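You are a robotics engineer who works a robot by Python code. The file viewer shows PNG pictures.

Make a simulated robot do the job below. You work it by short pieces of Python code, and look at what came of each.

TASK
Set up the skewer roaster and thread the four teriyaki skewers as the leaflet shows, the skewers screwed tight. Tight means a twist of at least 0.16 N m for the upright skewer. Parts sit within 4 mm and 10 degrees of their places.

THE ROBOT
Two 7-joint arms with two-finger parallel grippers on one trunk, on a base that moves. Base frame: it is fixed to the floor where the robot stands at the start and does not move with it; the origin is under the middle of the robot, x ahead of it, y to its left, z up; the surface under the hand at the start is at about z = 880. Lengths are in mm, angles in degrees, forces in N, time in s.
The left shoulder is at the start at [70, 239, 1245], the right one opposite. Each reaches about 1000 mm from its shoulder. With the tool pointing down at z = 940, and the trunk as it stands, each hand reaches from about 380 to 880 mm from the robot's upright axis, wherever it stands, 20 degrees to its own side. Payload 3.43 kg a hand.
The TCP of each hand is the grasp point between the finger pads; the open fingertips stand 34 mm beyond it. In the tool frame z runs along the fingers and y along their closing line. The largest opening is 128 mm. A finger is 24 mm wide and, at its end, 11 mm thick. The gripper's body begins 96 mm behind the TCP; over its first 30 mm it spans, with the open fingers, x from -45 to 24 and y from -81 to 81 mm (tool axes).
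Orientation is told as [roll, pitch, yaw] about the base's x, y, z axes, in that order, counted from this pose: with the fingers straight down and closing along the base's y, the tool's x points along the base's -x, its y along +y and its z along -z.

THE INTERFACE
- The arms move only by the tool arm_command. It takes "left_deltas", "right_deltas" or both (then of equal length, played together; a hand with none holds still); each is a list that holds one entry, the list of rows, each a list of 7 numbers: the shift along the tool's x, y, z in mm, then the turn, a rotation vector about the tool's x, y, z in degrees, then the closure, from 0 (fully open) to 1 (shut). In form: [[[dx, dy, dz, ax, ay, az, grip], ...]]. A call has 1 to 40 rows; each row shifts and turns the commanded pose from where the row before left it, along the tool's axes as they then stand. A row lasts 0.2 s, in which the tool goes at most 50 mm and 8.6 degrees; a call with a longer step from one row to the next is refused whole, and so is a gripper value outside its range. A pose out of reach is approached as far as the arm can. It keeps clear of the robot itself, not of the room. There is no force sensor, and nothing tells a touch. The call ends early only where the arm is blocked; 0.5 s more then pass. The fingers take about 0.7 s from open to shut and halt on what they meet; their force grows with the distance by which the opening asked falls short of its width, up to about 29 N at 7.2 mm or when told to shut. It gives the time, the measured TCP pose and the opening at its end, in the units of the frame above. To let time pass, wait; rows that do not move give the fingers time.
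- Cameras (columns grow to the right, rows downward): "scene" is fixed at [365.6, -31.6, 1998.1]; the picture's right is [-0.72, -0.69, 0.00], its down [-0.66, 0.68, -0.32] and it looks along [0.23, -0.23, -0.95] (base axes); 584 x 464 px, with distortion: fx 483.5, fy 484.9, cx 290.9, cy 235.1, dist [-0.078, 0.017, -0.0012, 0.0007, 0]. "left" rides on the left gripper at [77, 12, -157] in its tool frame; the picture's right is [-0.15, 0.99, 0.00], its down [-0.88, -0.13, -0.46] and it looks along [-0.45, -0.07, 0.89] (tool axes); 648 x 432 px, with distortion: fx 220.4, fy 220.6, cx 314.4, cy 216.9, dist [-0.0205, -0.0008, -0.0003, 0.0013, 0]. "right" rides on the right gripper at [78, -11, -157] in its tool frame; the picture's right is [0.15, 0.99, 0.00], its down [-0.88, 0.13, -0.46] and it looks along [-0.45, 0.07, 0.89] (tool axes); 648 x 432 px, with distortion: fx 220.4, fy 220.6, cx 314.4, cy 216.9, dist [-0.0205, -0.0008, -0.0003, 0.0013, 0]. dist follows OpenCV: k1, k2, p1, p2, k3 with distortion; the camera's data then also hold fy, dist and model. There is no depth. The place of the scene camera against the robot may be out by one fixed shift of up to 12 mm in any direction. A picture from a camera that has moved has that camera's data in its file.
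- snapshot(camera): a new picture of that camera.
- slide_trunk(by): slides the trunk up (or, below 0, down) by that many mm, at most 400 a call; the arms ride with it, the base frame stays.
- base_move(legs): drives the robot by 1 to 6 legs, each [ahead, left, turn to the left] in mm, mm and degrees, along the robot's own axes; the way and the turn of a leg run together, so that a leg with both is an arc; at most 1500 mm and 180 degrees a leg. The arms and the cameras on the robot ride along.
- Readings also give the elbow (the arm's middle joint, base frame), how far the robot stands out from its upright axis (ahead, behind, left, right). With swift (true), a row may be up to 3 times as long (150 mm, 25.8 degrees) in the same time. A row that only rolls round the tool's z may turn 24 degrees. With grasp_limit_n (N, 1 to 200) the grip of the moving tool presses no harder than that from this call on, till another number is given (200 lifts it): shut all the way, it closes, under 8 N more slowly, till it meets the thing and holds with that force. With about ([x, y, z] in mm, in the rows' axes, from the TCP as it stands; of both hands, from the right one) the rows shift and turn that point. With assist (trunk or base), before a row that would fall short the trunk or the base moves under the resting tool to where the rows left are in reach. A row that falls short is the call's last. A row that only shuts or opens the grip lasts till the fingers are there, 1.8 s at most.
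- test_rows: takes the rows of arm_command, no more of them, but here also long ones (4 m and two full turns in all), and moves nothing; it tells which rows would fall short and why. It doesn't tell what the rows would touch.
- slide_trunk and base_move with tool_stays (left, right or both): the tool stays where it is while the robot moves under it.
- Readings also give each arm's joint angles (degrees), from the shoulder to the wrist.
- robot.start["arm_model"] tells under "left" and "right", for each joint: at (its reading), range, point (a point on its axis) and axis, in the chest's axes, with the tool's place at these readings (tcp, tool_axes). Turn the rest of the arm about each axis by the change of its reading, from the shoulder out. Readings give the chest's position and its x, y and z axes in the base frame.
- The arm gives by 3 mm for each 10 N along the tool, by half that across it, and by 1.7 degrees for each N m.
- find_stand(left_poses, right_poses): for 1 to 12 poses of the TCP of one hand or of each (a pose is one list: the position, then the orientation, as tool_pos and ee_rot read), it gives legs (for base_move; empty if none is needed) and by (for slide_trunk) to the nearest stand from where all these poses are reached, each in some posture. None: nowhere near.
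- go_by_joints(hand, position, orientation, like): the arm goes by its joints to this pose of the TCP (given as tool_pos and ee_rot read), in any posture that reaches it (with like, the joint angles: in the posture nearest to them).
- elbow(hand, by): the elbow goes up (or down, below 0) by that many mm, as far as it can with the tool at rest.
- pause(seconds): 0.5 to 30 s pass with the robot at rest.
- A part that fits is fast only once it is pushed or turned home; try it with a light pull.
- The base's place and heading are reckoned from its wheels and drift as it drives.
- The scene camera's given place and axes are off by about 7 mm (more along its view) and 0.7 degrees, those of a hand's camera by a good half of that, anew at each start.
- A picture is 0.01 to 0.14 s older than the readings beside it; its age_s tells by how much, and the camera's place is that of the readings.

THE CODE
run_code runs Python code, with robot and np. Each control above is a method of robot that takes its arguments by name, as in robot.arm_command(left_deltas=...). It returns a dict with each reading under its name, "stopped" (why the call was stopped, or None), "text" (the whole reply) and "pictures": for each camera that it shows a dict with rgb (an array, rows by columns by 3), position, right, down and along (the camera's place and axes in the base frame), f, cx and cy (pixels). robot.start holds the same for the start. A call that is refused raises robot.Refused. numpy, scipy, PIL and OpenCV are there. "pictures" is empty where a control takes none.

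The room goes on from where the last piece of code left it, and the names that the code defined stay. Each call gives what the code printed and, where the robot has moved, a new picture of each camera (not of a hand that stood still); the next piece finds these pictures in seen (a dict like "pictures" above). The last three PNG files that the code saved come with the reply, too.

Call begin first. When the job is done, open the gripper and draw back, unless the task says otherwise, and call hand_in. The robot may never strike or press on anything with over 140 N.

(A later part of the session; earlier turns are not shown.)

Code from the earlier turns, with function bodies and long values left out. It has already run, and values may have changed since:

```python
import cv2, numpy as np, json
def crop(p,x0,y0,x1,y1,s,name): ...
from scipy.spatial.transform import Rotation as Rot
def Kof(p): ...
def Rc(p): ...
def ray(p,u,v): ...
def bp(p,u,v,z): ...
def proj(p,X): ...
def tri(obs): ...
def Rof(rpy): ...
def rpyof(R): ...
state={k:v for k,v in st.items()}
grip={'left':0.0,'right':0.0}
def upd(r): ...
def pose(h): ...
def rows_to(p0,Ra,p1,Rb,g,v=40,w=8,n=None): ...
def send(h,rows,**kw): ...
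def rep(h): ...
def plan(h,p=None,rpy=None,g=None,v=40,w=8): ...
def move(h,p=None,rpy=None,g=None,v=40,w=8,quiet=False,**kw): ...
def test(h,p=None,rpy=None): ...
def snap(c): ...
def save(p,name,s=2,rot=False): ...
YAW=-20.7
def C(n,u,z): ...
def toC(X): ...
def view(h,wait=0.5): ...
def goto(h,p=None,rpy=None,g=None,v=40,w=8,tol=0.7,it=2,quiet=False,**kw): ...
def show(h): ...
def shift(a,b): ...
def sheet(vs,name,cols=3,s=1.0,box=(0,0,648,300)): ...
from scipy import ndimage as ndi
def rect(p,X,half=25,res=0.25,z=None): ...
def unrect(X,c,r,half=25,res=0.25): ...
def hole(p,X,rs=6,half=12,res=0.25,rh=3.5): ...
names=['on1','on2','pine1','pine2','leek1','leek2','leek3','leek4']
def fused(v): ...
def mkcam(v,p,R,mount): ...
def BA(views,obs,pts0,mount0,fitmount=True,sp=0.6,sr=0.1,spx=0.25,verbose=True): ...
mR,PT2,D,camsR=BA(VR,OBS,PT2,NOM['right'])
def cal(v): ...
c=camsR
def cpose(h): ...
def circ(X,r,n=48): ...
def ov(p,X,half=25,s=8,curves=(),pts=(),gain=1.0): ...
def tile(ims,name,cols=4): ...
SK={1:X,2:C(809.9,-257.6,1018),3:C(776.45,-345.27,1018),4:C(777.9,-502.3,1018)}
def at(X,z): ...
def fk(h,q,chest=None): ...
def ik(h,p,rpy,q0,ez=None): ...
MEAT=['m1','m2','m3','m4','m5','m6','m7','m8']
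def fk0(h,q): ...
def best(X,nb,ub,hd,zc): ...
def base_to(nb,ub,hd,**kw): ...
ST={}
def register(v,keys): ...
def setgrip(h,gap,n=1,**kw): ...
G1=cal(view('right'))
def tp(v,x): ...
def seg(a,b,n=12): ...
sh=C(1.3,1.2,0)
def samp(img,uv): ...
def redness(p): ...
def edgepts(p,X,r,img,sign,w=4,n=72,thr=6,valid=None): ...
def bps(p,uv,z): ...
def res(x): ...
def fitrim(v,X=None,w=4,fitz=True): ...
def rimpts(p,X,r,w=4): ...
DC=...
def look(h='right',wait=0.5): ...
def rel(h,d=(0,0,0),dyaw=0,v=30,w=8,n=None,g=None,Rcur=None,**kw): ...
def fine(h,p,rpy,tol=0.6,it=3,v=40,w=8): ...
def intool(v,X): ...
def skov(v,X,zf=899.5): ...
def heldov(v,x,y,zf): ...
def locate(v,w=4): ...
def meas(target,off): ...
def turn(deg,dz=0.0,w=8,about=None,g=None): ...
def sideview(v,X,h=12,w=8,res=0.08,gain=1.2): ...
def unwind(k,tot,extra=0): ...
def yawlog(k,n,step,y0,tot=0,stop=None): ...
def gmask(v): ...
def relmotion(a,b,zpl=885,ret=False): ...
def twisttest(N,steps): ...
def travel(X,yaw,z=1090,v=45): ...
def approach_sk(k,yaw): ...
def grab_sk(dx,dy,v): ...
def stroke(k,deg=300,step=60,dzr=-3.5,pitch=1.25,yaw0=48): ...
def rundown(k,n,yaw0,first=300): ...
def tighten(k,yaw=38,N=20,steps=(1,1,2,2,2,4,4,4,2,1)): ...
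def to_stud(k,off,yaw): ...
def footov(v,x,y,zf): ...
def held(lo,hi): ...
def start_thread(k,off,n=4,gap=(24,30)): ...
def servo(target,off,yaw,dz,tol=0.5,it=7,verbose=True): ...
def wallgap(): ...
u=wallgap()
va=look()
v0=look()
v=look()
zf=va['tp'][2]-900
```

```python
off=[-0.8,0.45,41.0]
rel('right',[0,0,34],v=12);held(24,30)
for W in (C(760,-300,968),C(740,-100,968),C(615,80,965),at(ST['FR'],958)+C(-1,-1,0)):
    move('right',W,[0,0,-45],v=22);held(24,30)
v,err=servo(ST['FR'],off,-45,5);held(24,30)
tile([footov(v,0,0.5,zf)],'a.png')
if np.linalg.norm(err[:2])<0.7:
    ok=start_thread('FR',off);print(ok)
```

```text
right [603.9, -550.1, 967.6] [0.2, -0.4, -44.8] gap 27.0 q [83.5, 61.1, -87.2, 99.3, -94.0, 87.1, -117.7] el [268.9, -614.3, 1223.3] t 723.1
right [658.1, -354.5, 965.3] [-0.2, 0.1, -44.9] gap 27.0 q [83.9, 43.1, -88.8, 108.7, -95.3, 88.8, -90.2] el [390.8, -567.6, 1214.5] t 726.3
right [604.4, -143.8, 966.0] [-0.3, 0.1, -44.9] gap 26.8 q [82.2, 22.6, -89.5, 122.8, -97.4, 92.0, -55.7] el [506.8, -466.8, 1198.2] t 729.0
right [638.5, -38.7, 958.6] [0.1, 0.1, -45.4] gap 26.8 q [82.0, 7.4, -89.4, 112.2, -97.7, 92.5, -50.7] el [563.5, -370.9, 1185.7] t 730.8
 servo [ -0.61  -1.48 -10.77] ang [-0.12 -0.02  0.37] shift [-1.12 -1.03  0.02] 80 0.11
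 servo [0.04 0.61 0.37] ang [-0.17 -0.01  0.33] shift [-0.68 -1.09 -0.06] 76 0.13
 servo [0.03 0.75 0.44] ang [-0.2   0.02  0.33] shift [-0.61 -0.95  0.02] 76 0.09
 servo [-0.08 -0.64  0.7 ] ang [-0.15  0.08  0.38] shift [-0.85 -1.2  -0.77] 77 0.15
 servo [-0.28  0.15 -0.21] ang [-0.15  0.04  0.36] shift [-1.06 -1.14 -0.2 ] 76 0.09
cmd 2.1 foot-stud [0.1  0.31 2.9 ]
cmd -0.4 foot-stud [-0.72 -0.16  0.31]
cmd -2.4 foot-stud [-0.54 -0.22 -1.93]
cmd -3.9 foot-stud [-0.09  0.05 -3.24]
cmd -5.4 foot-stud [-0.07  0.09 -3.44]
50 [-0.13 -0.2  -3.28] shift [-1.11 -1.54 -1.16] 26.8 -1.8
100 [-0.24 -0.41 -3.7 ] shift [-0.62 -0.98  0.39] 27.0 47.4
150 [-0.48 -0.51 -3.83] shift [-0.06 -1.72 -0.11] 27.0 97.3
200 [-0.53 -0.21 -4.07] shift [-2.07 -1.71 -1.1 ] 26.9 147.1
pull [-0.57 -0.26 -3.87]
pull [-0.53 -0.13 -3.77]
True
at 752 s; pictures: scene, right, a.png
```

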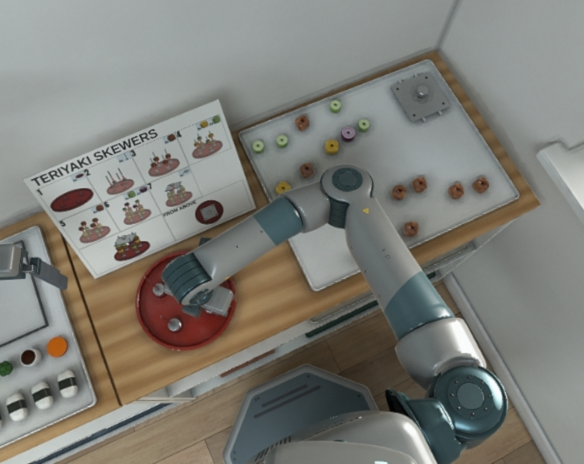

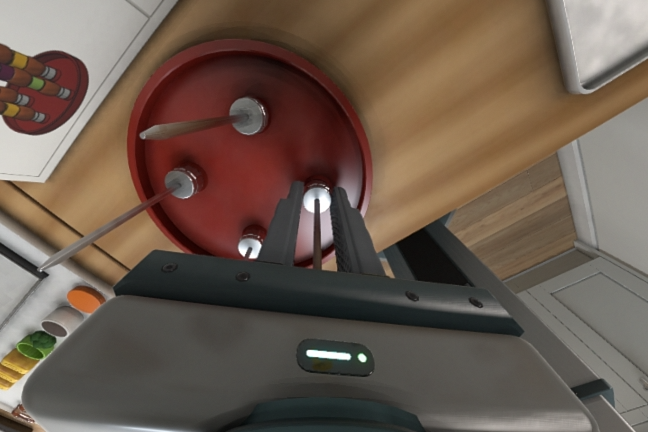

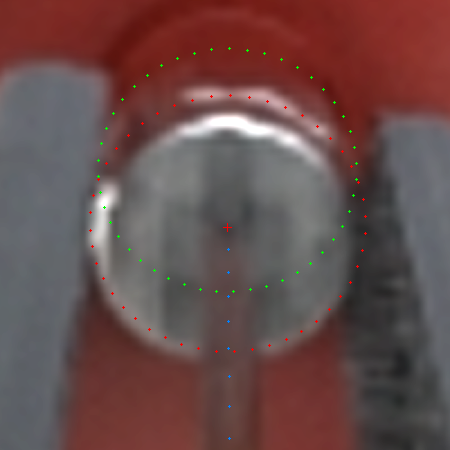

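```python
setgrip('right',40);rel('right',[0,0,27],v=14)
TV=rundown('FR',4,52,first=297)
tot=stroke('FR',120,30,yaw0=52);v=unwind('FR',tot)
tile([sideview(x,ST['FR']+x['s']+[0,0,128]) for x in TV+[v]],'a.png',6)
tighten('FR',38)
```

```text
[(0, -4.1, 4.8), (60, -4.1, 4.8), (120, -4.3, 4.8), (180, -4.5, 4.8), (240, -4.6, 4.8), (300, -5.0, 4.8)] shift [-0.92 -2.04  0.25] j7 151.6
[(0, -3.2, 4.3), (60, -3.3, 4.3), (120, -3.5, 4.3), (180, -3.7, 4.3), (240, -4.0, 4.3), (300, -4.4, 4.3)] shift [ 0.15 -1.91  0.06] j7 152.3
[(0, -2.2, 4.3), (60, -2.3, 4.5), (120, -2.6, 4.5), (180, -2.9, 4.5), (240, -3.1, 4.5), (300, -3.3, 4.5)] shift [ 0.43 -2.63 -0.29] j7 152.4
[(0, -3.5, 4.5), (60, -3.3, 4.5), (120, -3.4, 4.5), (180, -3.9, 4.5), (240, -4.1, 4.5), (300, -4.1, 4.5)] shift [ 0.29 -2.23 -0.41] j7 152.4
[(0, -3.5, 4.3), (30, -3.4, 4.3), (60, -3.4, 4.6), (90, -3.4, 4.3), (120, -3.3, 4.3)] shift [ 0.06 -1.38  0.31] j7 -27.5
tips [-0.64  0.24 -0.19]
[(1, 0.3, 27.0), (1, 0.33, 27.0), (2, 0.56, 27.0), (2, 0.52, 27.0), (2, 0.82, 27.0), (4, 0.73, 27.3), (4, 0.89, 27.3), (4, 0.78, 27.2), (2, 1.22, 27.1), (1, 1.41, 27.1)]
spring-back -0.47 end 0.95 dish [-0.68 -1.95 -0.25]
at 879 s; pictures: scene, right, a.png
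```

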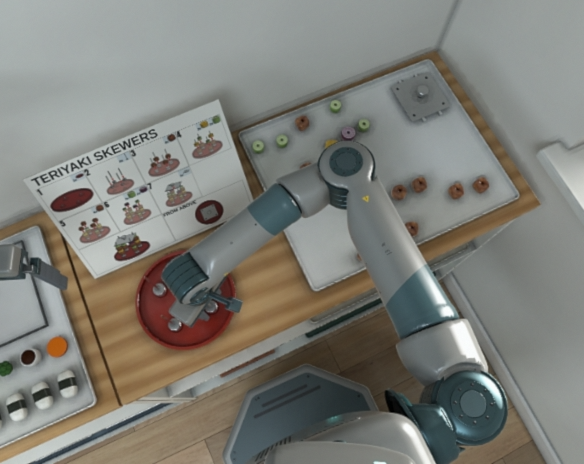

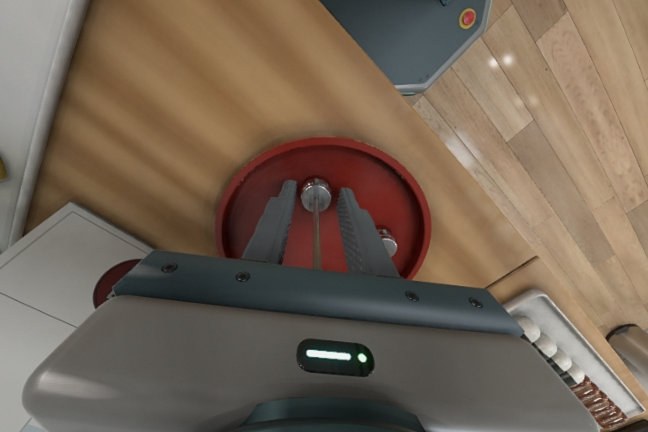

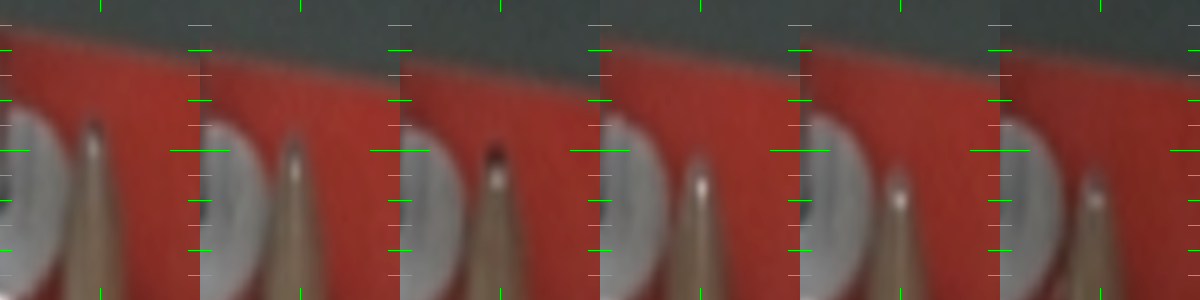

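```python
rel('right',[0,0,150],v=30,grasp_limit_n=200);setgrip('right',128)
VD2=[]
for (n,u,z),yaw in [((680,236,1085),YAW),((654,206,1085),YAW-90),((630,236,1085),YAW-180),((654,256,1085),YAW+60),((700,236,1085),YAW)]:
    if yaw==YAW+60: move('right',C(n,u,z),[0,0,YAW-60],quiet=True)
    move('right',C(n,u,z),[0,0,yaw]);VD2.append(look())
SH=[locate(v)[0] for v in VD2];print([toC(s) for s in SH])
ims=[ov(v,ST[k]+s+[0,0,127],12,10,[],[ST[k]+s+[0,0,127]],1.3) for k in ST for v,s in zip(VD2,SH)]
tile(ims,'a.png',5)
```

```text
right [717.6, -19.7, 1085.1] [0.2, -0.3, -20.6] gap 127.6 q [97.7, 1.8, -86.5, 94.7, -82.5, 92.8, -86.9] el [577.0, -332.2, 1302.4] t 883.6
right [685.3, -37.0, 1085.4] [0.1, -0.3, -111.0] gap 127.6 q [101.6, 5.5, -90.9, 102.7, -79.0, 87.9, 6.9] el [568.2, -354.4, 1330.1] t 887.0
right [671.9, -2.7, 1086.0] [-0.1, -0.4, 159.2] gap 127.6 q [108.7, 1.4, -97.4, 102.4, -72.8, 79.3, 98.1] el [564.0, -322.1, 1377.3] t 890.5
right [702.1, 8.9, 1085.0] [0.0, -0.2, 39.4] gap 127.6 q [96.0, -1.1, -83.8, 95.7, -83.7, 95.2, -142.8] el [590.0, -309.9, 1286.6] t 898.7
right [738.6, -27.0, 1085.6] [0.2, -0.1, -20.7] gap 127.6 q [97.3, 1.6, -86.0, 90.8, -83.0, 93.8, -90.4] el [581.5, -329.5, 1296.5] t 901.3
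[array([-0.49, -1.79,  1.08]), array([ 0.62, -1.34,  1.13]), array([ 0.47, -1.14,  0.82]), array([-0.52, -2.01,  0.46]), array([-0.54, -1.67,  0.5 ])]
at 902 s; pictures: scene, right, a.png
```

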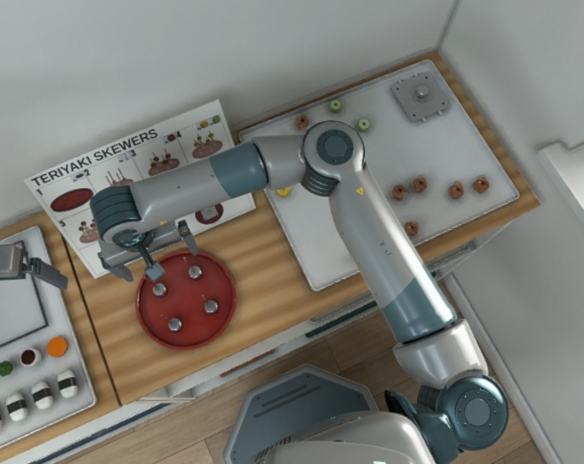

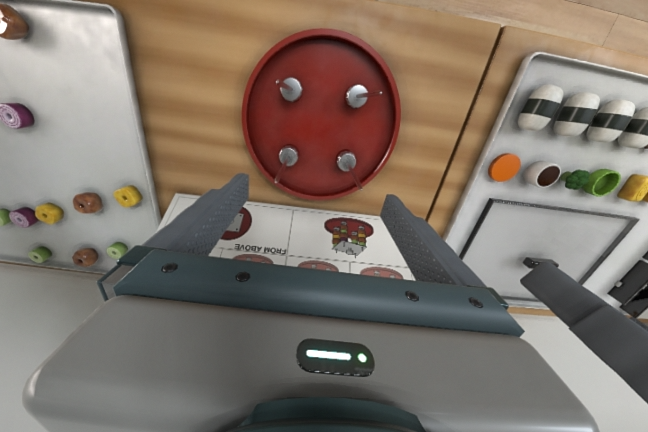

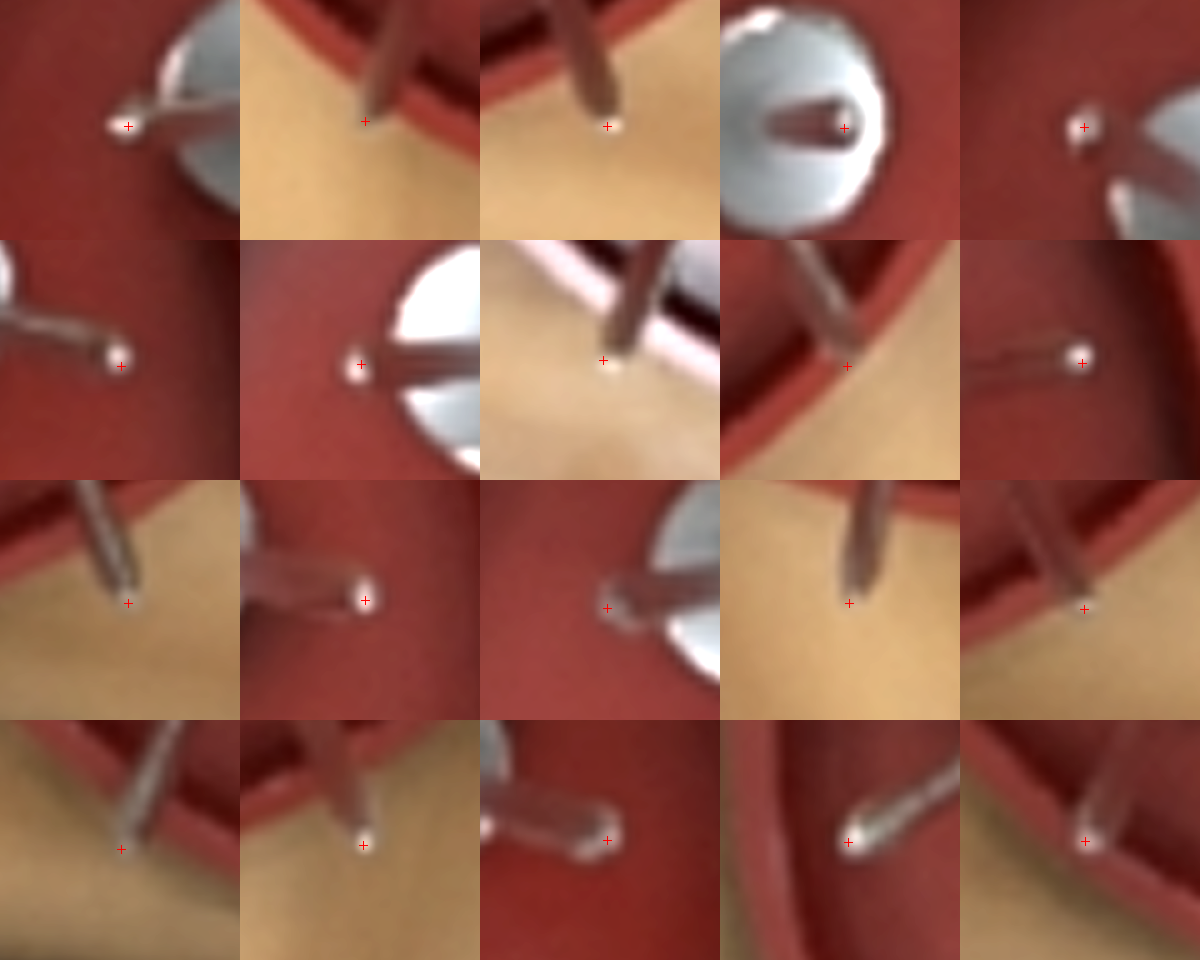

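```python
ST['FL']=ST['FL']+C(-0.5,-0.25,0)
sm=np.mean(SH,0);sm[2]=0
DC=DC+sm
for k in ST: ST[k]=ST[k]+sm
move('left',C(620,600,1180),[0,0,YAW])
VM=[]
for n,u in [(700,-150),(680,-200),(690,-330),(750,-380),(720,-470),(705,-520)]:
    r=travel(C(n,u,0),YAW-10,1085 if u==-150 else 1000);wg=wallgap()
    VM.append(look())
    if r['stopped'] or wg<-620: break
sheet(VM,'a.png')
```

```text
left [791.8, 342.7, 1180.5] [-0.1, 0.0, -20.8] gap 128.1 q [111.0, 77.2, -85.5, 112.8, -75.4, 110.9, -141.5] el [599.2, 592.4, 1291.3] t 903.8
right [602.1, -387.1, 1083.0] [0.2, 0.0, -31.1] gap 127.6 q [96.5, 51.7, -85.6, 115.7, -82.3, 96.4, -105.3] el [332.3, -595.7, 1275.0] t 906.3
   elbow C [ 521.41 -439.78 1275.  ]
   rightmost u -511
right [564.1, -429.4, 999.4] [0.0, 0.1, -30.4] gap 127.6 q [88.1, 59.8, -88.2, 119.8, -90.8, 90.5, -110.4] el [276.6, -612.8, 1233.0] t 908.0
   elbow C [ 475.35 -475.47 1233.  ]
   rightmost u -550
right [529.9, -551.6, 1001.7] [-0.2, 0.0, -30.8] gap 127.6 q [87.8, 70.7, -87.9, 110.3, -91.0, 90.2, -130.4] el [197.6, -628.4, 1238.8] t 909.9
   elbow C [ 406.97 -517.99 1238.8 ]
   rightmost u -592
right [567.6, -620.3, 998.5] [0.2, -0.1, -31.0] gap 127.6 q [87.1, 66.9, -87.0, 94.0, -91.1, 90.1, -142.9] el [224.4, -623.2, 1235.5] t 912.1
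   elbow C [ 430.2  -503.65 1235.5 ]
   rightmost u -577
right [508.8, -694.7, 1002.6] [-0.1, 0.1, -30.3] gap 127.6 q [86.2, 73.9, -86.2, 89.0, -91.1, 90.2, -155.5] el [173.7, -627.4, 1240.6] t 913.8
   elbow C [ 384.26 -525.5  1240.6 ]
   rightmost u -592
right [475.8, -736.0, 998.9] [-0.1, -0.1, -30.5] gap 127.6 q [85.1, 77.0, -85.5, 84.8, -91.2, 89.4, -162.2] el [153.5, -627.0, 1239.9] t 915.4
   elbow C [ 365.22 -532.27 1239.9 ]
   rightmost u -603
at 916 s; pictures: scene, right, left, a.png
```

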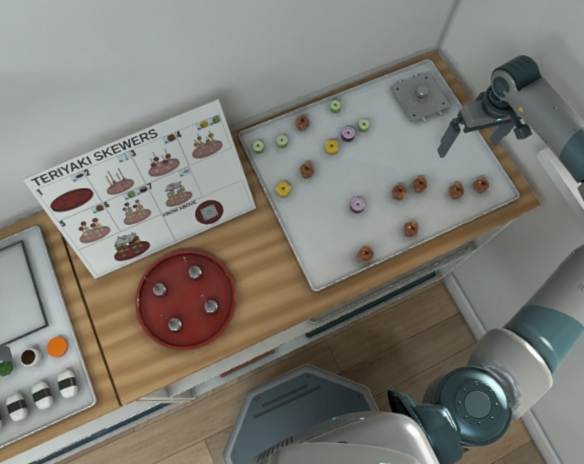

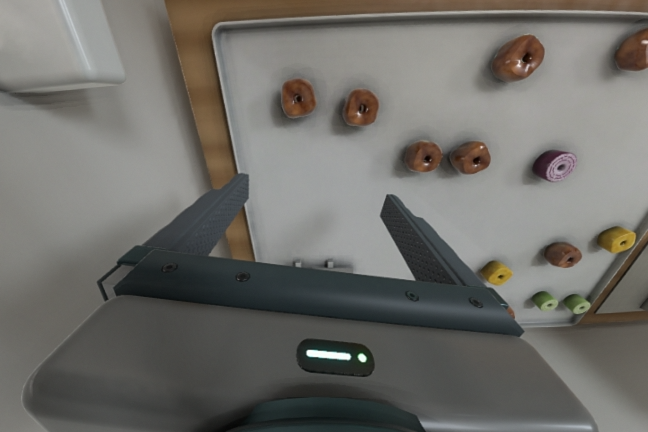

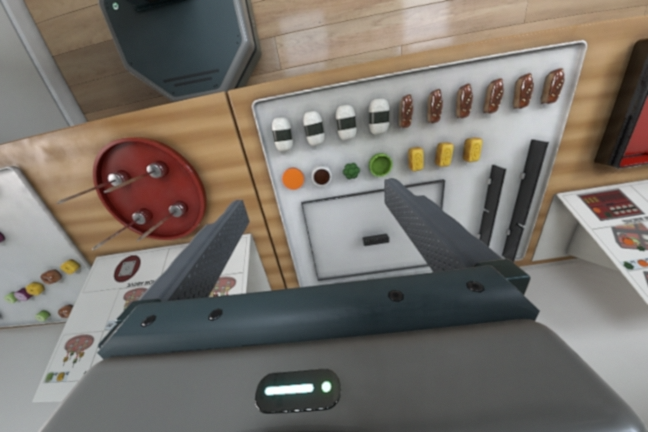

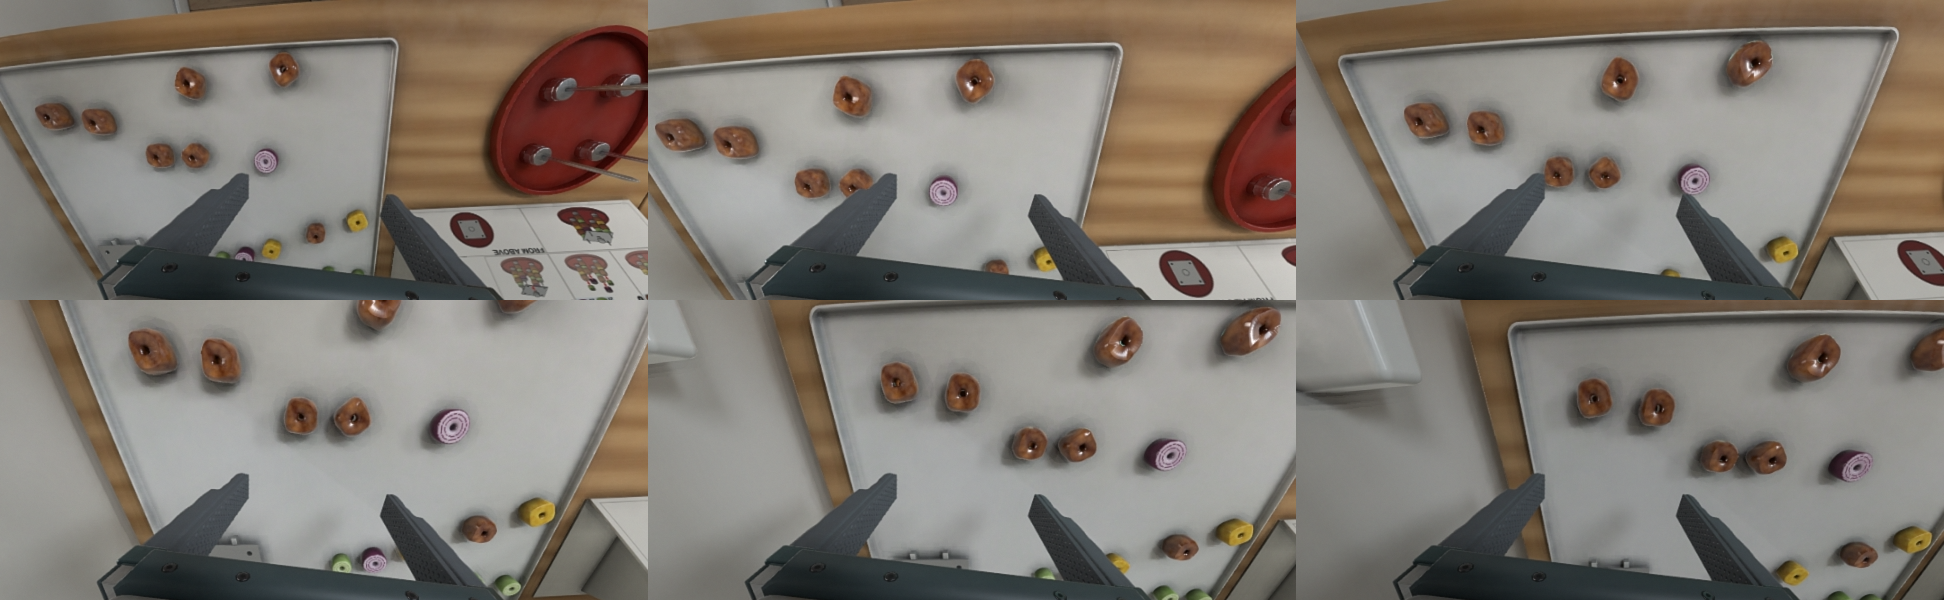

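```python
X,e=tri([(VM[4],47,55),(VM[5],124,80)]);print('sill corner',toC(X),e)
for k in ['m3','m4','m5','m6','m7','m8','on2']:
    X=PT2[k].copy()
    if k in('m7','m8'): X=bp(VM[5],*{'m7':(298,98),'m8':(362.5,108.5)}[k],908.5)
    for it in range(2):
        ob=[]
        for v in VM:
            h=hole(v,X,rs=5 if it==0 else 2.5)
            if h is None or h[1]<12: continue
            d=X-v['position']
            if np.hypot(d[0],d[1])>0.7*abs(d[2]): continue
            ob.append((v,*h[0]))
        X1,e=tri(ob);X=X1
    print(k,toC(X),toC(X-PT2[k]),np.round(e,1));PT2[k]=X
def silhouette(v,X,zmid):
    im=rect(v,at(X,zmid),28,0.2).astype(np.float32)
    sat=(im[...,0]-im[...,2])/(im[...,0]+10)
    m=(sat>0.2).astype(np.uint8);m=cv2.morphologyEx(m,cv2.MORPH_CLOSE,np.ones((9,9),np.uint8));m=ndi.binary_fill_holes(m)
    lab,_=ndi.label(m);sizes=ndi.sum(m,lab,range(1,lab.max()+1));cnt=np.bincount(lab[100:180,100:180].ravel());cnt[0]=0;m=lab==cnt.argmax()
    r,cc=np.nonzero(m);P=np.c_[-(r*0.2-28),-(cc*0.2-28)]
    ang=np.arange(0,180,3.);W=np.array([np.ptp(P@[np.cos(np.radians(a)),np.sin(np.radians(a))]) for a in ang])
    z4=(W*np.exp(4j*np.radians(ang))).sum();a4=(np.degrees(np.angle(-z4))/4+45)%90-45
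    return a4,W[int(round(a4%180/3))%60],W[int(round((a4+90)%180/3))%60],W.max(),im.astype(np.uint8)
FLAT={};ims=[]
for k in MEAT+['pine1','pine2']:
    pool=VM if k in['m3','m4','m5','m6','m7','m8'] else camsR
    X=PT2[k]-(0 if pool is VM else sh)
    def obl(v):
        uv=proj(v,X)[0];d=X-v['position']
        return np.hypot(d[0],d[1])/abs(d[2])+(0 if 30<uv[1]<170 else 9)
    v=min(pool,key=obl);a4,w1,w2,wm,im=silhouette(v,X,897);FLAT[k]=a4
    print(k,'obl',round(obl(v),2),'flat dir',round(a4,1),'w',round(w1,1),round(w2,1),round(wm,1))
    im=im.copy();a=np.radians(a4)
    for b in (a,a+np.pi/2): cv2.line(im,(int(140+130*np.sin(b)),int(140+130*np.cos(b))),(int(140-130*np.sin(b)),int(140-130*np.cos(b))),(0,255,0),1)
    ims.append(im)
tile(ims,'a.png',5)
```

```text
sill corner [ 608.73 -638.63 1002.4 ] [np.float64(0.31520894687840756), np.float64(0.31520894687826206)]
m3 [ 581.27 -190.77  907.73] [ 1.69 -1.03 -0.63] [1.  1.2 0.4]
m4 [ 687.8  -338.78  907.59] [ 0.55 -0.16 -0.93] [0.8 0.2 0.1 0.5 0.9]
m5 [ 685.26 -395.36  907.38] [ 0.4  -1.31 -2.24] [0.2 1.5 1.1 0.2]
m6 [ 590.94 -319.71  906.85] [ 1.57  0.37 -0.03] [0.5 0.3 1.  0.5]
m7 [ 620.18 -537.73  908.76] [-1.62 -1.03 -1.24] [1.2 2.5 2.3]
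m8 [ 632.18 -472.03  906.99] [ 0.61 -4.56 -3.01] [0.4 1.6 0.7 0.6]
on2 [ 698.88 -228.96  902.8 ] [-0.86 -0.1  -1.7 ] [0.5 0.6 0.2 0.2]
m1 obl 0.21 flat dir 3.5 w 35.5 35.3 39.3
m2 obl 0.09 flat dir -5.4 w 36.9 35.1 38.9
m3 obl 0.09 flat dir 31.7 w 36.2 36.3 39.5
m4 obl 0.17 flat dir 39.9 w 35.5 37.1 40.6
m5 obl 0.09 flat dir -8.0 w 35.6 35.8 39.8
m6 obl 0.09 flat dir -26.6 w 36.4 36.2 39.4
m7 obl 0.08 flat dir 7.3 w 35.1 36.3 39.4
m8 obl 0.04 flat dir -6.6 w 35.2 35.9 39.2
pine1 obl 0.25 flat dir 26.9 w 36.8 37.3 41.3
pine2 obl 0.03 flat dir -24.7 w 36.7 35.2 40.9
at 916 s; pictures: a.png
```

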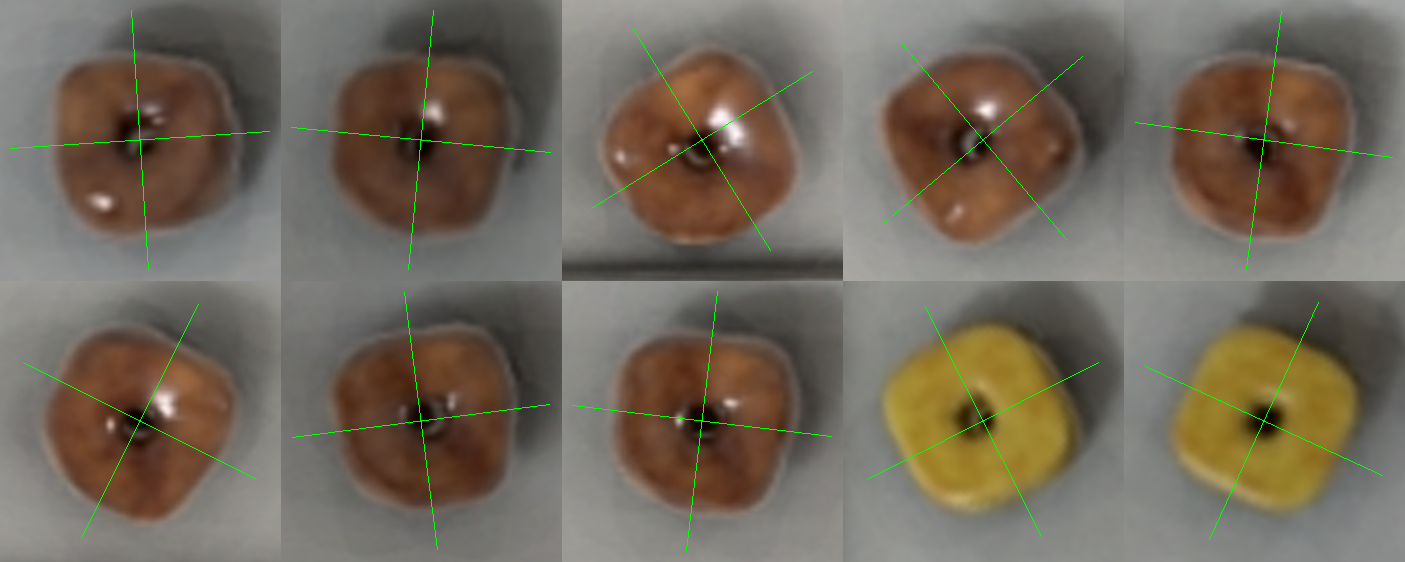

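```python
print('tray corner',[toC(tri([(VM[0],396.5,40),(VM[1],472.5,46.5),(VM[2],600,31.5)])[0])])
print('leaflet corner',toC(bp(c[0],456,160.5,881)+sh),toC(bp(c[3],148,119,881)+sh),toC(bp(c[5],159,152,881)+sh))
print('leaflet edge',toC(bp(c[0],538,365,1100)+sh))
for u_,v_ in [(114,292),(523,333),(152,250),(492,288),(24,395),(597,425)]:
    o,d=ray(G1,u_,v_);o=intool(G1,o);d=d@G1['tR']
    print((u_,v_),'at x=24:',o+d*(24-o[0])/d[0])
crop(c[5],120,0,640,160,3,'a.png');crop(c[8],60,60,620,260,3,'b.png')
```

```text
tray corner [array([551.42, -41.94, 888.45])]
leaflet corner [800.08   2.94 881.  ] [799.84   1.67 881.  ] [797.84   1.02 881.  ]
leaflet edge [ 966.25   46.91 1100.  ]
(114, 292) at x=24: [  24.    -59.92 -118.05]
(523, 333) at x=24: [  24.     61.33 -117.24]
(152, 250) at x=24: [ 24.   -61.79 -98.96]
(492, 288) at x=24: [ 24.    65.52 -97.61]
(24, 395) at x=24: [  24.    -57.45 -142.69]
(597, 425) at x=24: [  24.     59.71 -140.49]
at 916 s; pictures: a.png, b.png
```

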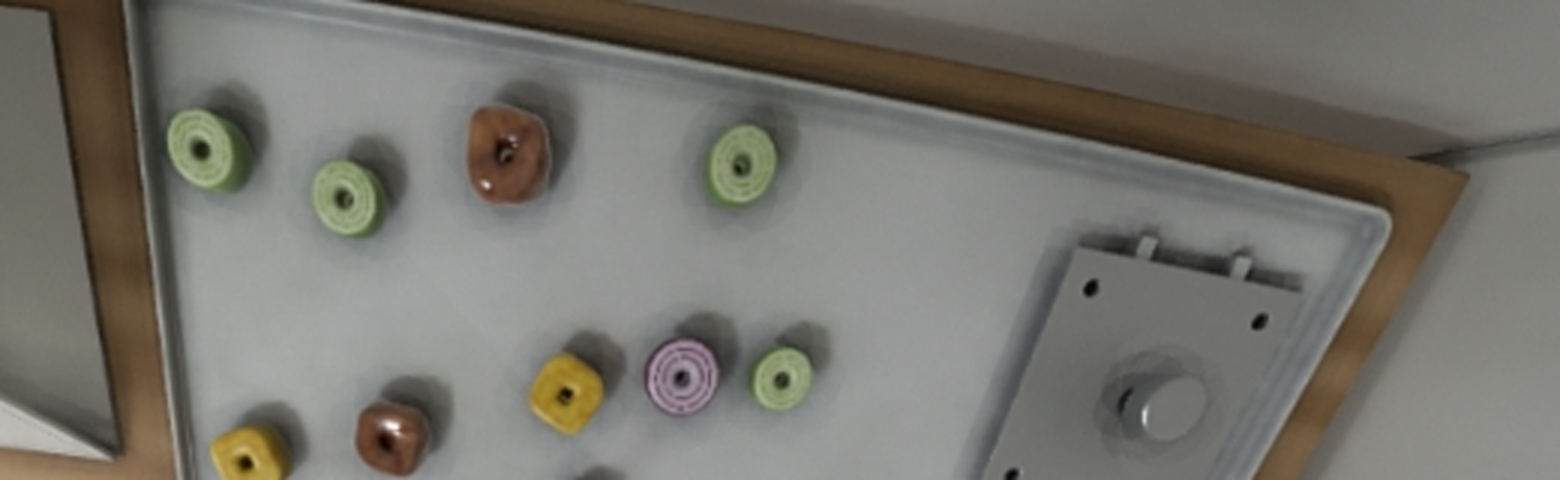

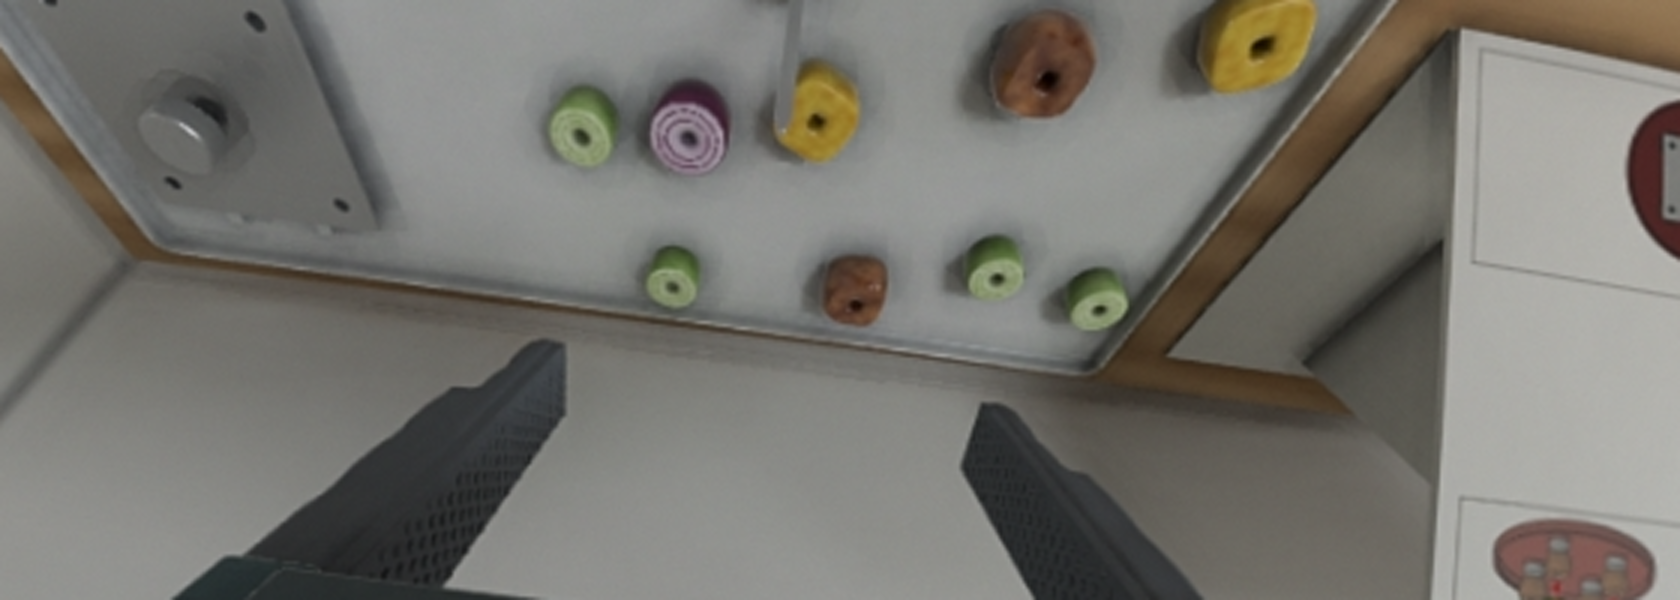

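```python
X,e=tri([(c[2],93.5,78),(c[11],453.5,66),(c[12],537.5,42.5)]);print('rim',toC(X),e)
HZ={k:908.0 for k in MEAT};HZ.update({k:904.4 for k in names})
WID={k:35 for k in MEAT};WID.update(pine1=35,pine2=35,on1=36,on2=36,leek1=29,leek2=29,leek3=29,leek4=29)
FLOOR=884.7
def handhole(v,zt,guess=(0,0.45)):
    h=hole(v,tp(v,[guess[0],guess[1],zt]),rs=5,res=0.125)
    o,d=ray(v,*h[0]);o=intool(v,o);d=d@v['tR'];return o+d*(zt-o[2])/d[2],h[1]
def pick(k,yaw,tilt=0,clear=12,tipz=891.0,dx=0.0,N=15,zt=990):
    Rg=Rof([0,-tilt,yaw]);X=at(PT2[k],HZ[k])
    def tcp_for(X,up=0):
        # fingertip centre on the piece's axis line
        tips=np.array([X[0],X[1],tipz+12*np.sin(np.radians(tilt))+up])+Rg[:,2]*[1,1,0]*7
        return tips-Rg@np.array([dx,0.45,34.0])
    g=1-(WID[k]+clear)/128
    r=move('right',at(tcp_for(X),zt),Rg,g=g,quiet=True);wallgap()
    if r['stopped']: raise RuntimeError('stopped')
    for up in (32,32,0,0,0):
        v=look();h=hole(v,X,rs=6 if up else 3,res=0.125);X=h[2]
        e=tcp_for(X,up)-v['tp'];print('  up',up,'err',toC(e),'score',round(float(h[1])))
        if np.linalg.norm(e[:2])<(1.5 if up else 0.9) and abs(e[2])<(3 if up else 1.2):
            if up==0: break
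            continue
        r=send('right',rows_to(v['tp'],v['tR'],v['tp']+e*(1 if np.linalg.norm(e)>2.5 else 0.7),Rg,g,18,6))
        if r['stopped']: raise RuntimeError('stopped')
    else: v=look();X=hole(v,X,rs=3,res=0.125)[2]
    va=v;rep('right')
    setgrip('right',0,grasp_limit_n=N);v0=look()
    zt_=(intool(va,X)[2]+intool(v0,X)[2])/2
    rel('right',[0,0,12],v=6);v1=look();held(WID[k]-6,WID[k]+5)
    hs=[handhole(x,zt_,intool(va,X)[:2]) for x in (va,v0,v1)];print('hole in tool',[np.round(h[0],2).tolist() for h in hs],'gap',state['right_finger_gap'])
    tile([ov(x,tp(x,h[0]),30,7,[],[tp(x,h[0])],1.4) for x,h in zip((va,v0,v1),hs)],'a.png')
    global HELD
    HELD=dict(k=k,top=hs[2][0],tilt=tilt,axis=va['tR'].T@np.array([0,0,-1.]),h=HZ[k]-FLOOR,v=v1)
    return HELD
travel(C(760,-250,0),YAW-10,1000)
H=pick('m2',YAW+FLAT['m2'])
```

```text
rim [549.59 -44.9  889.14] [np.float64(2.45635259419706), np.float64(1.9358666089883556), np.float64(0.7258375409334475)]
right [620.8, -502.8, 1003.4] [0.1, 0.1, -30.7] gap 127.6 q [88.0, 57.2, -87.9, 102.4, -91.0, 90.5, -124.8] el [297.4, -611.6, 1237.1] t 917.9
   elbow C [ 494.39 -466.99 1237.1 ]
   rightmost u -454
  up 32 err [ -1.97  -1.34 -30.65] score 34
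  up 32 err [-0.48  0.07  1.55] score 33
  up 0 err [ -0.41   0.05 -30.55] score 36
  up 0 err [ 0.29  0.49 -0.79] score 38
right [727.1, -442.9, 926.2] [0.0, 0.1, -25.8] gap 46.8 q [81.7, 40.6, -89.2, 87.0, -96.1, 85.1, -128.3] el [406.7, -560.2, 1195.5] t 923.3
hole in tool [[-0.27, 0.96, 17.74], [0.19, 0.54, 17.74], [0.08, 0.67, 17.74]] gap 36.8
at 926 s; pictures: scene, right, a.png
```

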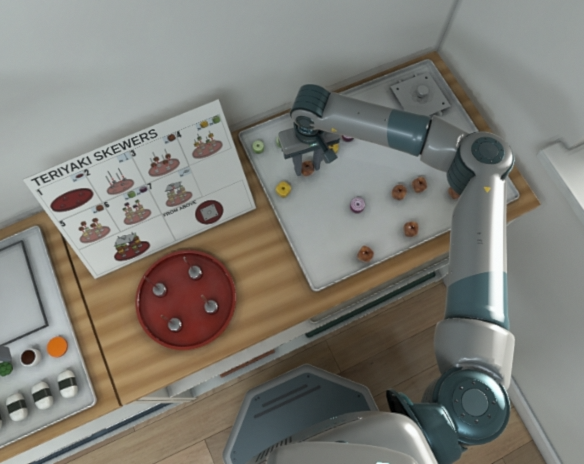

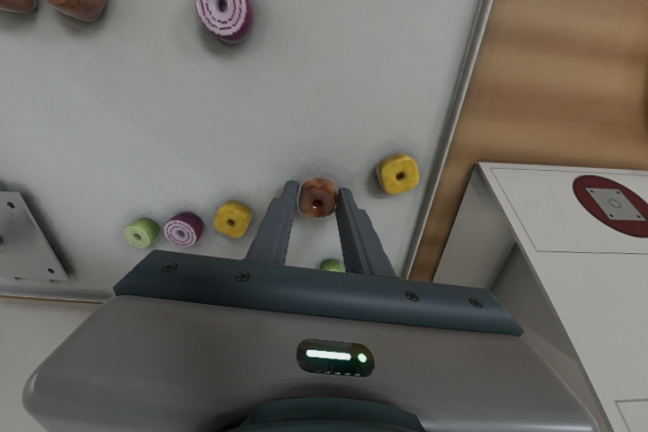

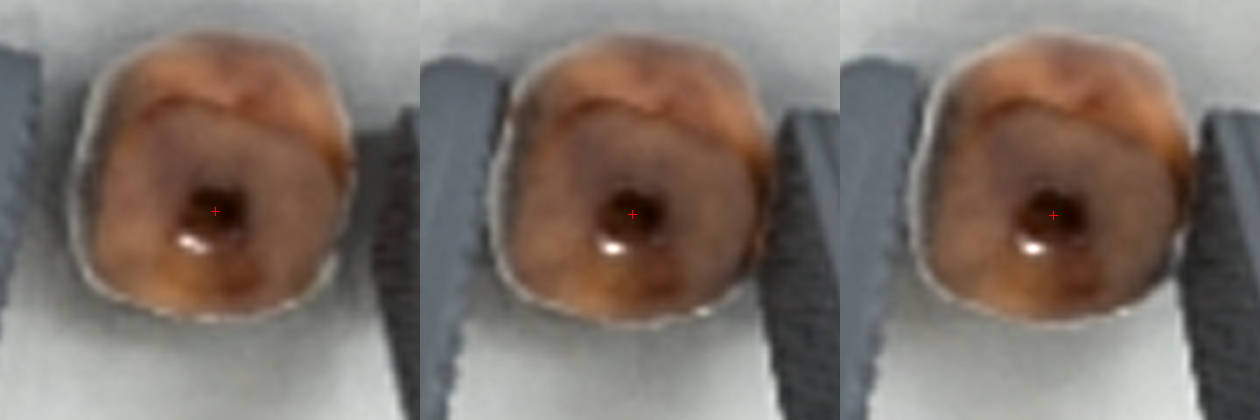

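```python
YD=YAW+2.84
def servoR(target,off,Rb,dz,tol=0.5,it=7,verbose=False):
    for i in range(it+1):
        v=look();s,n,e=locate(v)
        cur=tp(v,off);err=np.array(target)+s+[0,0,dz]-cur
        ea=np.degrees(Rot.from_matrix(Rb@v['tR'].T).as_rotvec())
        if verbose: print(' servo',toC(err),'ang',ea,'shift',toC(s),n,round(e,2))
        if (np.linalg.norm(err[:2])<tol and abs(err[2])<1.0 and np.linalg.norm(ea[:2])<0.6 and abs(ea[2])<2) or i==it: break
        Rt=Rb if np.linalg.norm(ea[:2])>0.4 or abs(ea[2])>1.5 else v['tR']
        p1=cur+err*(1 if np.linalg.norm(err)>2.5 else 0.65)-Rt@np.array(off,float)
        r=send('right',rows_to(v['tp'],v['tR'],p1,Rt,grip['right'],20,6))
        if r['stopped']: break
    print(' centred',toC(err),'shift',toC(s),n,'its',i)
    return v,err
def chk():
    w=WID[HELD['k']];held(w-6,w+6)
def over(sk,yaw=YD,via=()):
    H=HELD;Rb=Rof([0,-H['tilt'],yaw]);H['Rb']=Rb;H['sk']=sk
    H['off']=H['top']+H['axis']*H['h']
    p,R=pose('right');rel('right',[0,0,972-p[2]],v=15);chk()
    for W,y in via: move('right',W,[0,-H['tilt'],y],v=30,quiet=True);chk();wallgap()
    move('right',C(690,30,975),Rb,v=30,quiet=True);chk()
    tgt=ST[sk]+[0,0,127+14]-Rb@H['off']
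    move('right',at(C(680,45,0),tgt[2]),Rb,v=30,quiet=True);chk()
    move('right',tgt,Rb,v=30,quiet=True);chk()
    v=look();t,sc=handhole(v,H['top'][2],H['top'][:2]);print('hole now',t,'was',H['top'])
    if np.linalg.norm(t-H['top'])>1.2: raise RuntimeError('piece shifted')
    v,err=servoR(ST[sk]+[0,0,127],H['off'],Rb,4)
    return v,err
def onto(steps=(4,4,4,5,6,7)):
    H=HELD;T=ST[H['sk']]+[0,0,127];v,d,s=meas(T,H['off']);cmd=d[2];ims=[]
    for dz in steps:
        rel('right',[0,0,-dz],v=5);cmd-=dz;chk()
        v,d,s=meas(T,H['off']);t,sc=handhole(v,H['top'][2],H['top'][:2])
        print('  cmd',round(cmd,1),'bottom-tip',toC(d),'hole',t-H['top'],state['right_finger_gap'])
        ims.append(ov(v,tp(v,H['top']),26,5,[],[],1.4))
        if d[2]-cmd>2.6: print('  resists');tile(ims,'a.png',6);return False
    tile(ims,'a.png',6);return True
v,err=over('BL')
if np.linalg.norm(err[:2])<0.8: print(onto())
```

```text
Traceback (most recent call last):
  File "code72", line 40, in <module>
    v,err=over('BL')
          ~~~~^^^^^^
  File "code72", line 21, in over
    p,R=pose('right');rel('right',[0,0,972-p[2]],v=15);chk()
                                                       ~~~^^
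  File "code72", line 17, in chk
    w=WID[HELD['k']];held(w-6,w+6)
                     ~~~~^^^^^^^^^
  File "code58", line 4, in held
    if not lo<g<hi: raise RuntimeError('grip lost? gap %s'%g)
                    ^^^^^^^^^^^^^^^^^^^^^^^^^^^^^^^^^^^^^^^^^
RuntimeError: grip lost? gap 6.9
at 928 s; pictures: scene, right
```

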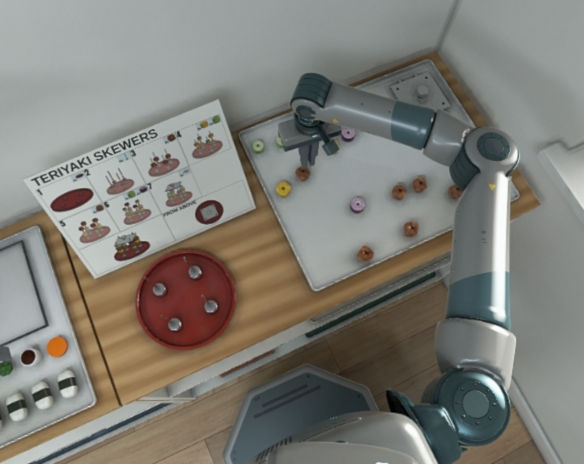

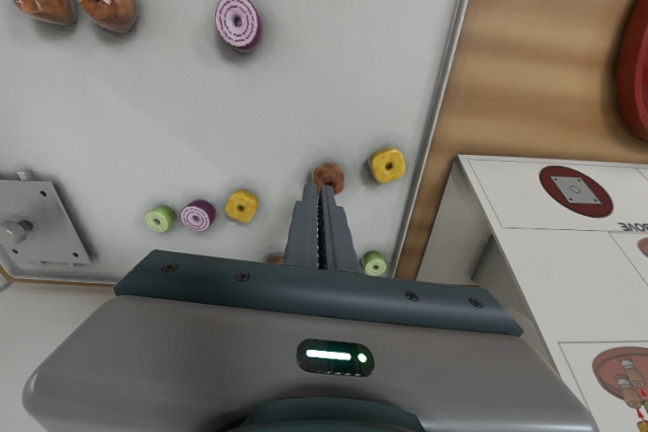

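```python
setgrip('right',60)
v=look();X0=bp(v,329,182,908);h=hole(v,X0,rs=6);print(toC(h[2]),toC(h[2]-PT2['m2']),h[1])
PT2['m2']=h[2]
def overhead(k,yaw=YAW,z=975):
    R=Rof([0,0,yaw]);move('right',at(PT2[k]-R@np.array([70,-10,0.]),z),R,quiet=True)
    v=look();h=hole(v,at(PT2[k],HZ[k]),rs=6);PT2[k]=h[2]
    a4,w1,w2,wm,im=silhouette(v,PT2[k],897);FLAT[k]=a4;print(k,toC(PT2[k]),a4,w1,w2,wm);return im
im=overhead('m2');tile([im],'a.png')
for k in ['pine1','pine2','on1','leek1','leek2']:
    h=hole(v,PT2[k],rs=6);print(k,None if h is None else toC(h[2]-PT2[k]))
```

```text
[ 832.01 -142.88  908.  ] [-3.05 12.18 -0.38] 29.550585
m2 [ 831.01 -142.63  908.  ] 8.646684831300718 35.25556560421104 35.435308614984365 39.39242262793421
pine1 [-0.75 -0.5   0.  ]
pine2 [-0.75 -0.25  0.  ]
on1 [-1.25 -0.5   0.  ]
leek1 [-4.25  4.    0.  ]
leek2 [-1.   -0.75  0.  ]
at 932 s; pictures: scene, right, a.png
```

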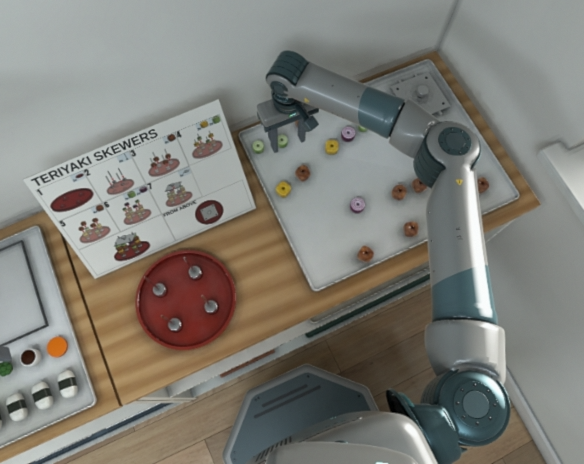

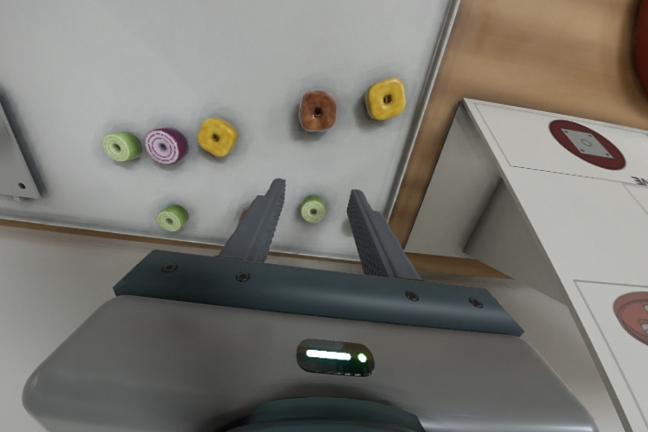

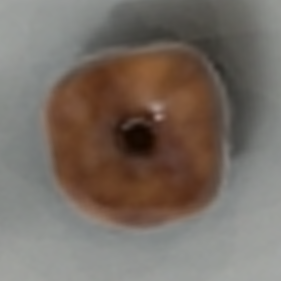

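```python
H=pick('m2',YAW+FLAT['m2'],tipz=887.5,N=200,zt=975)
def hl(tag):
    v=look(wait=0);t,sc=handhole(v,HELD['top'][2],HELD['top'][:2]);print(tag,t-HELD['top'],round(float(sc)),state['right_finger_gap'],state['time'])
rel('right',[0,0,-6],v=6);hl('down')
for i in range(3): upd(robot.pause(seconds=1.5));hl('wait')
for i in range(3):
    rel('right',[0,0,8],v=8);hl('up');rel('right',[0,0,-8],v=8);hl('down')
for i in range(2):
    rel('right',C(-30,0,0),v=15);hl('side');rel('right',C(30,0,0),v=15);hl('back')
```

```text
rightmost u -451
  up 32 err [ -0.21   1.69 -22.92] score 32
  up 32 err [ 0.8  -1.22 -0.95] score 29
  up 0 err [  0.79  -1.31 -32.91] score 32
  up 0 err [-0.94  1.43  0.76] score 38
  up 0 err [-0.01  0.02  0.65] score 32
right [728.4, -426.8, 921.0] [0.0, 0.1, -12.1] gap 47.2 q [80.9, 39.7, -88.6, 87.7, -96.9, 85.2, -140.4] el [412.1, -551.4, 1193.3] t 937.5
hole in tool [[-0.13, 0.45, 13.05], [-0.15, 0.57, 13.05], [-0.27, 0.55, 13.05]] gap 36.6
down [ 0.02 -0.12  0.  ] 30 36.6 941.3
wait [ 0.02 -0.12  0.  ] 30 36.6 942.8
wait [ 0.02 -0.12  0.  ] 27 36.6 944.3
wait [ 0.02 -0.12  0.  ] 28 36.6 945.8
up [-0.  0.  0.] 29 36.6 946.5
down [-0.1  -0.14  0.  ] 28 36.6 947.4
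up [ 0.02 -0.12  0.  ] 31 36.6 948.0
down [ 0.02 -0.12  0.  ] 30 36.6 948.7
up [ 0.02 -0.12  0.  ] 29 36.6 949.6
down [ 0.02 -0.12  0.  ] 26 36.6 950.3
side [-1.09  1.35  0.  ] 20 36.6 951.4
back [ 0.02 -0.12  0.  ] 29 36.6 952.5
side [-1.07  1.23  0.  ] 20 36.6 953.7
back [ 0.04 -0.25  0.  ] 30 36.6 954.7
at 955 s; pictures: scene, right, a.png
```

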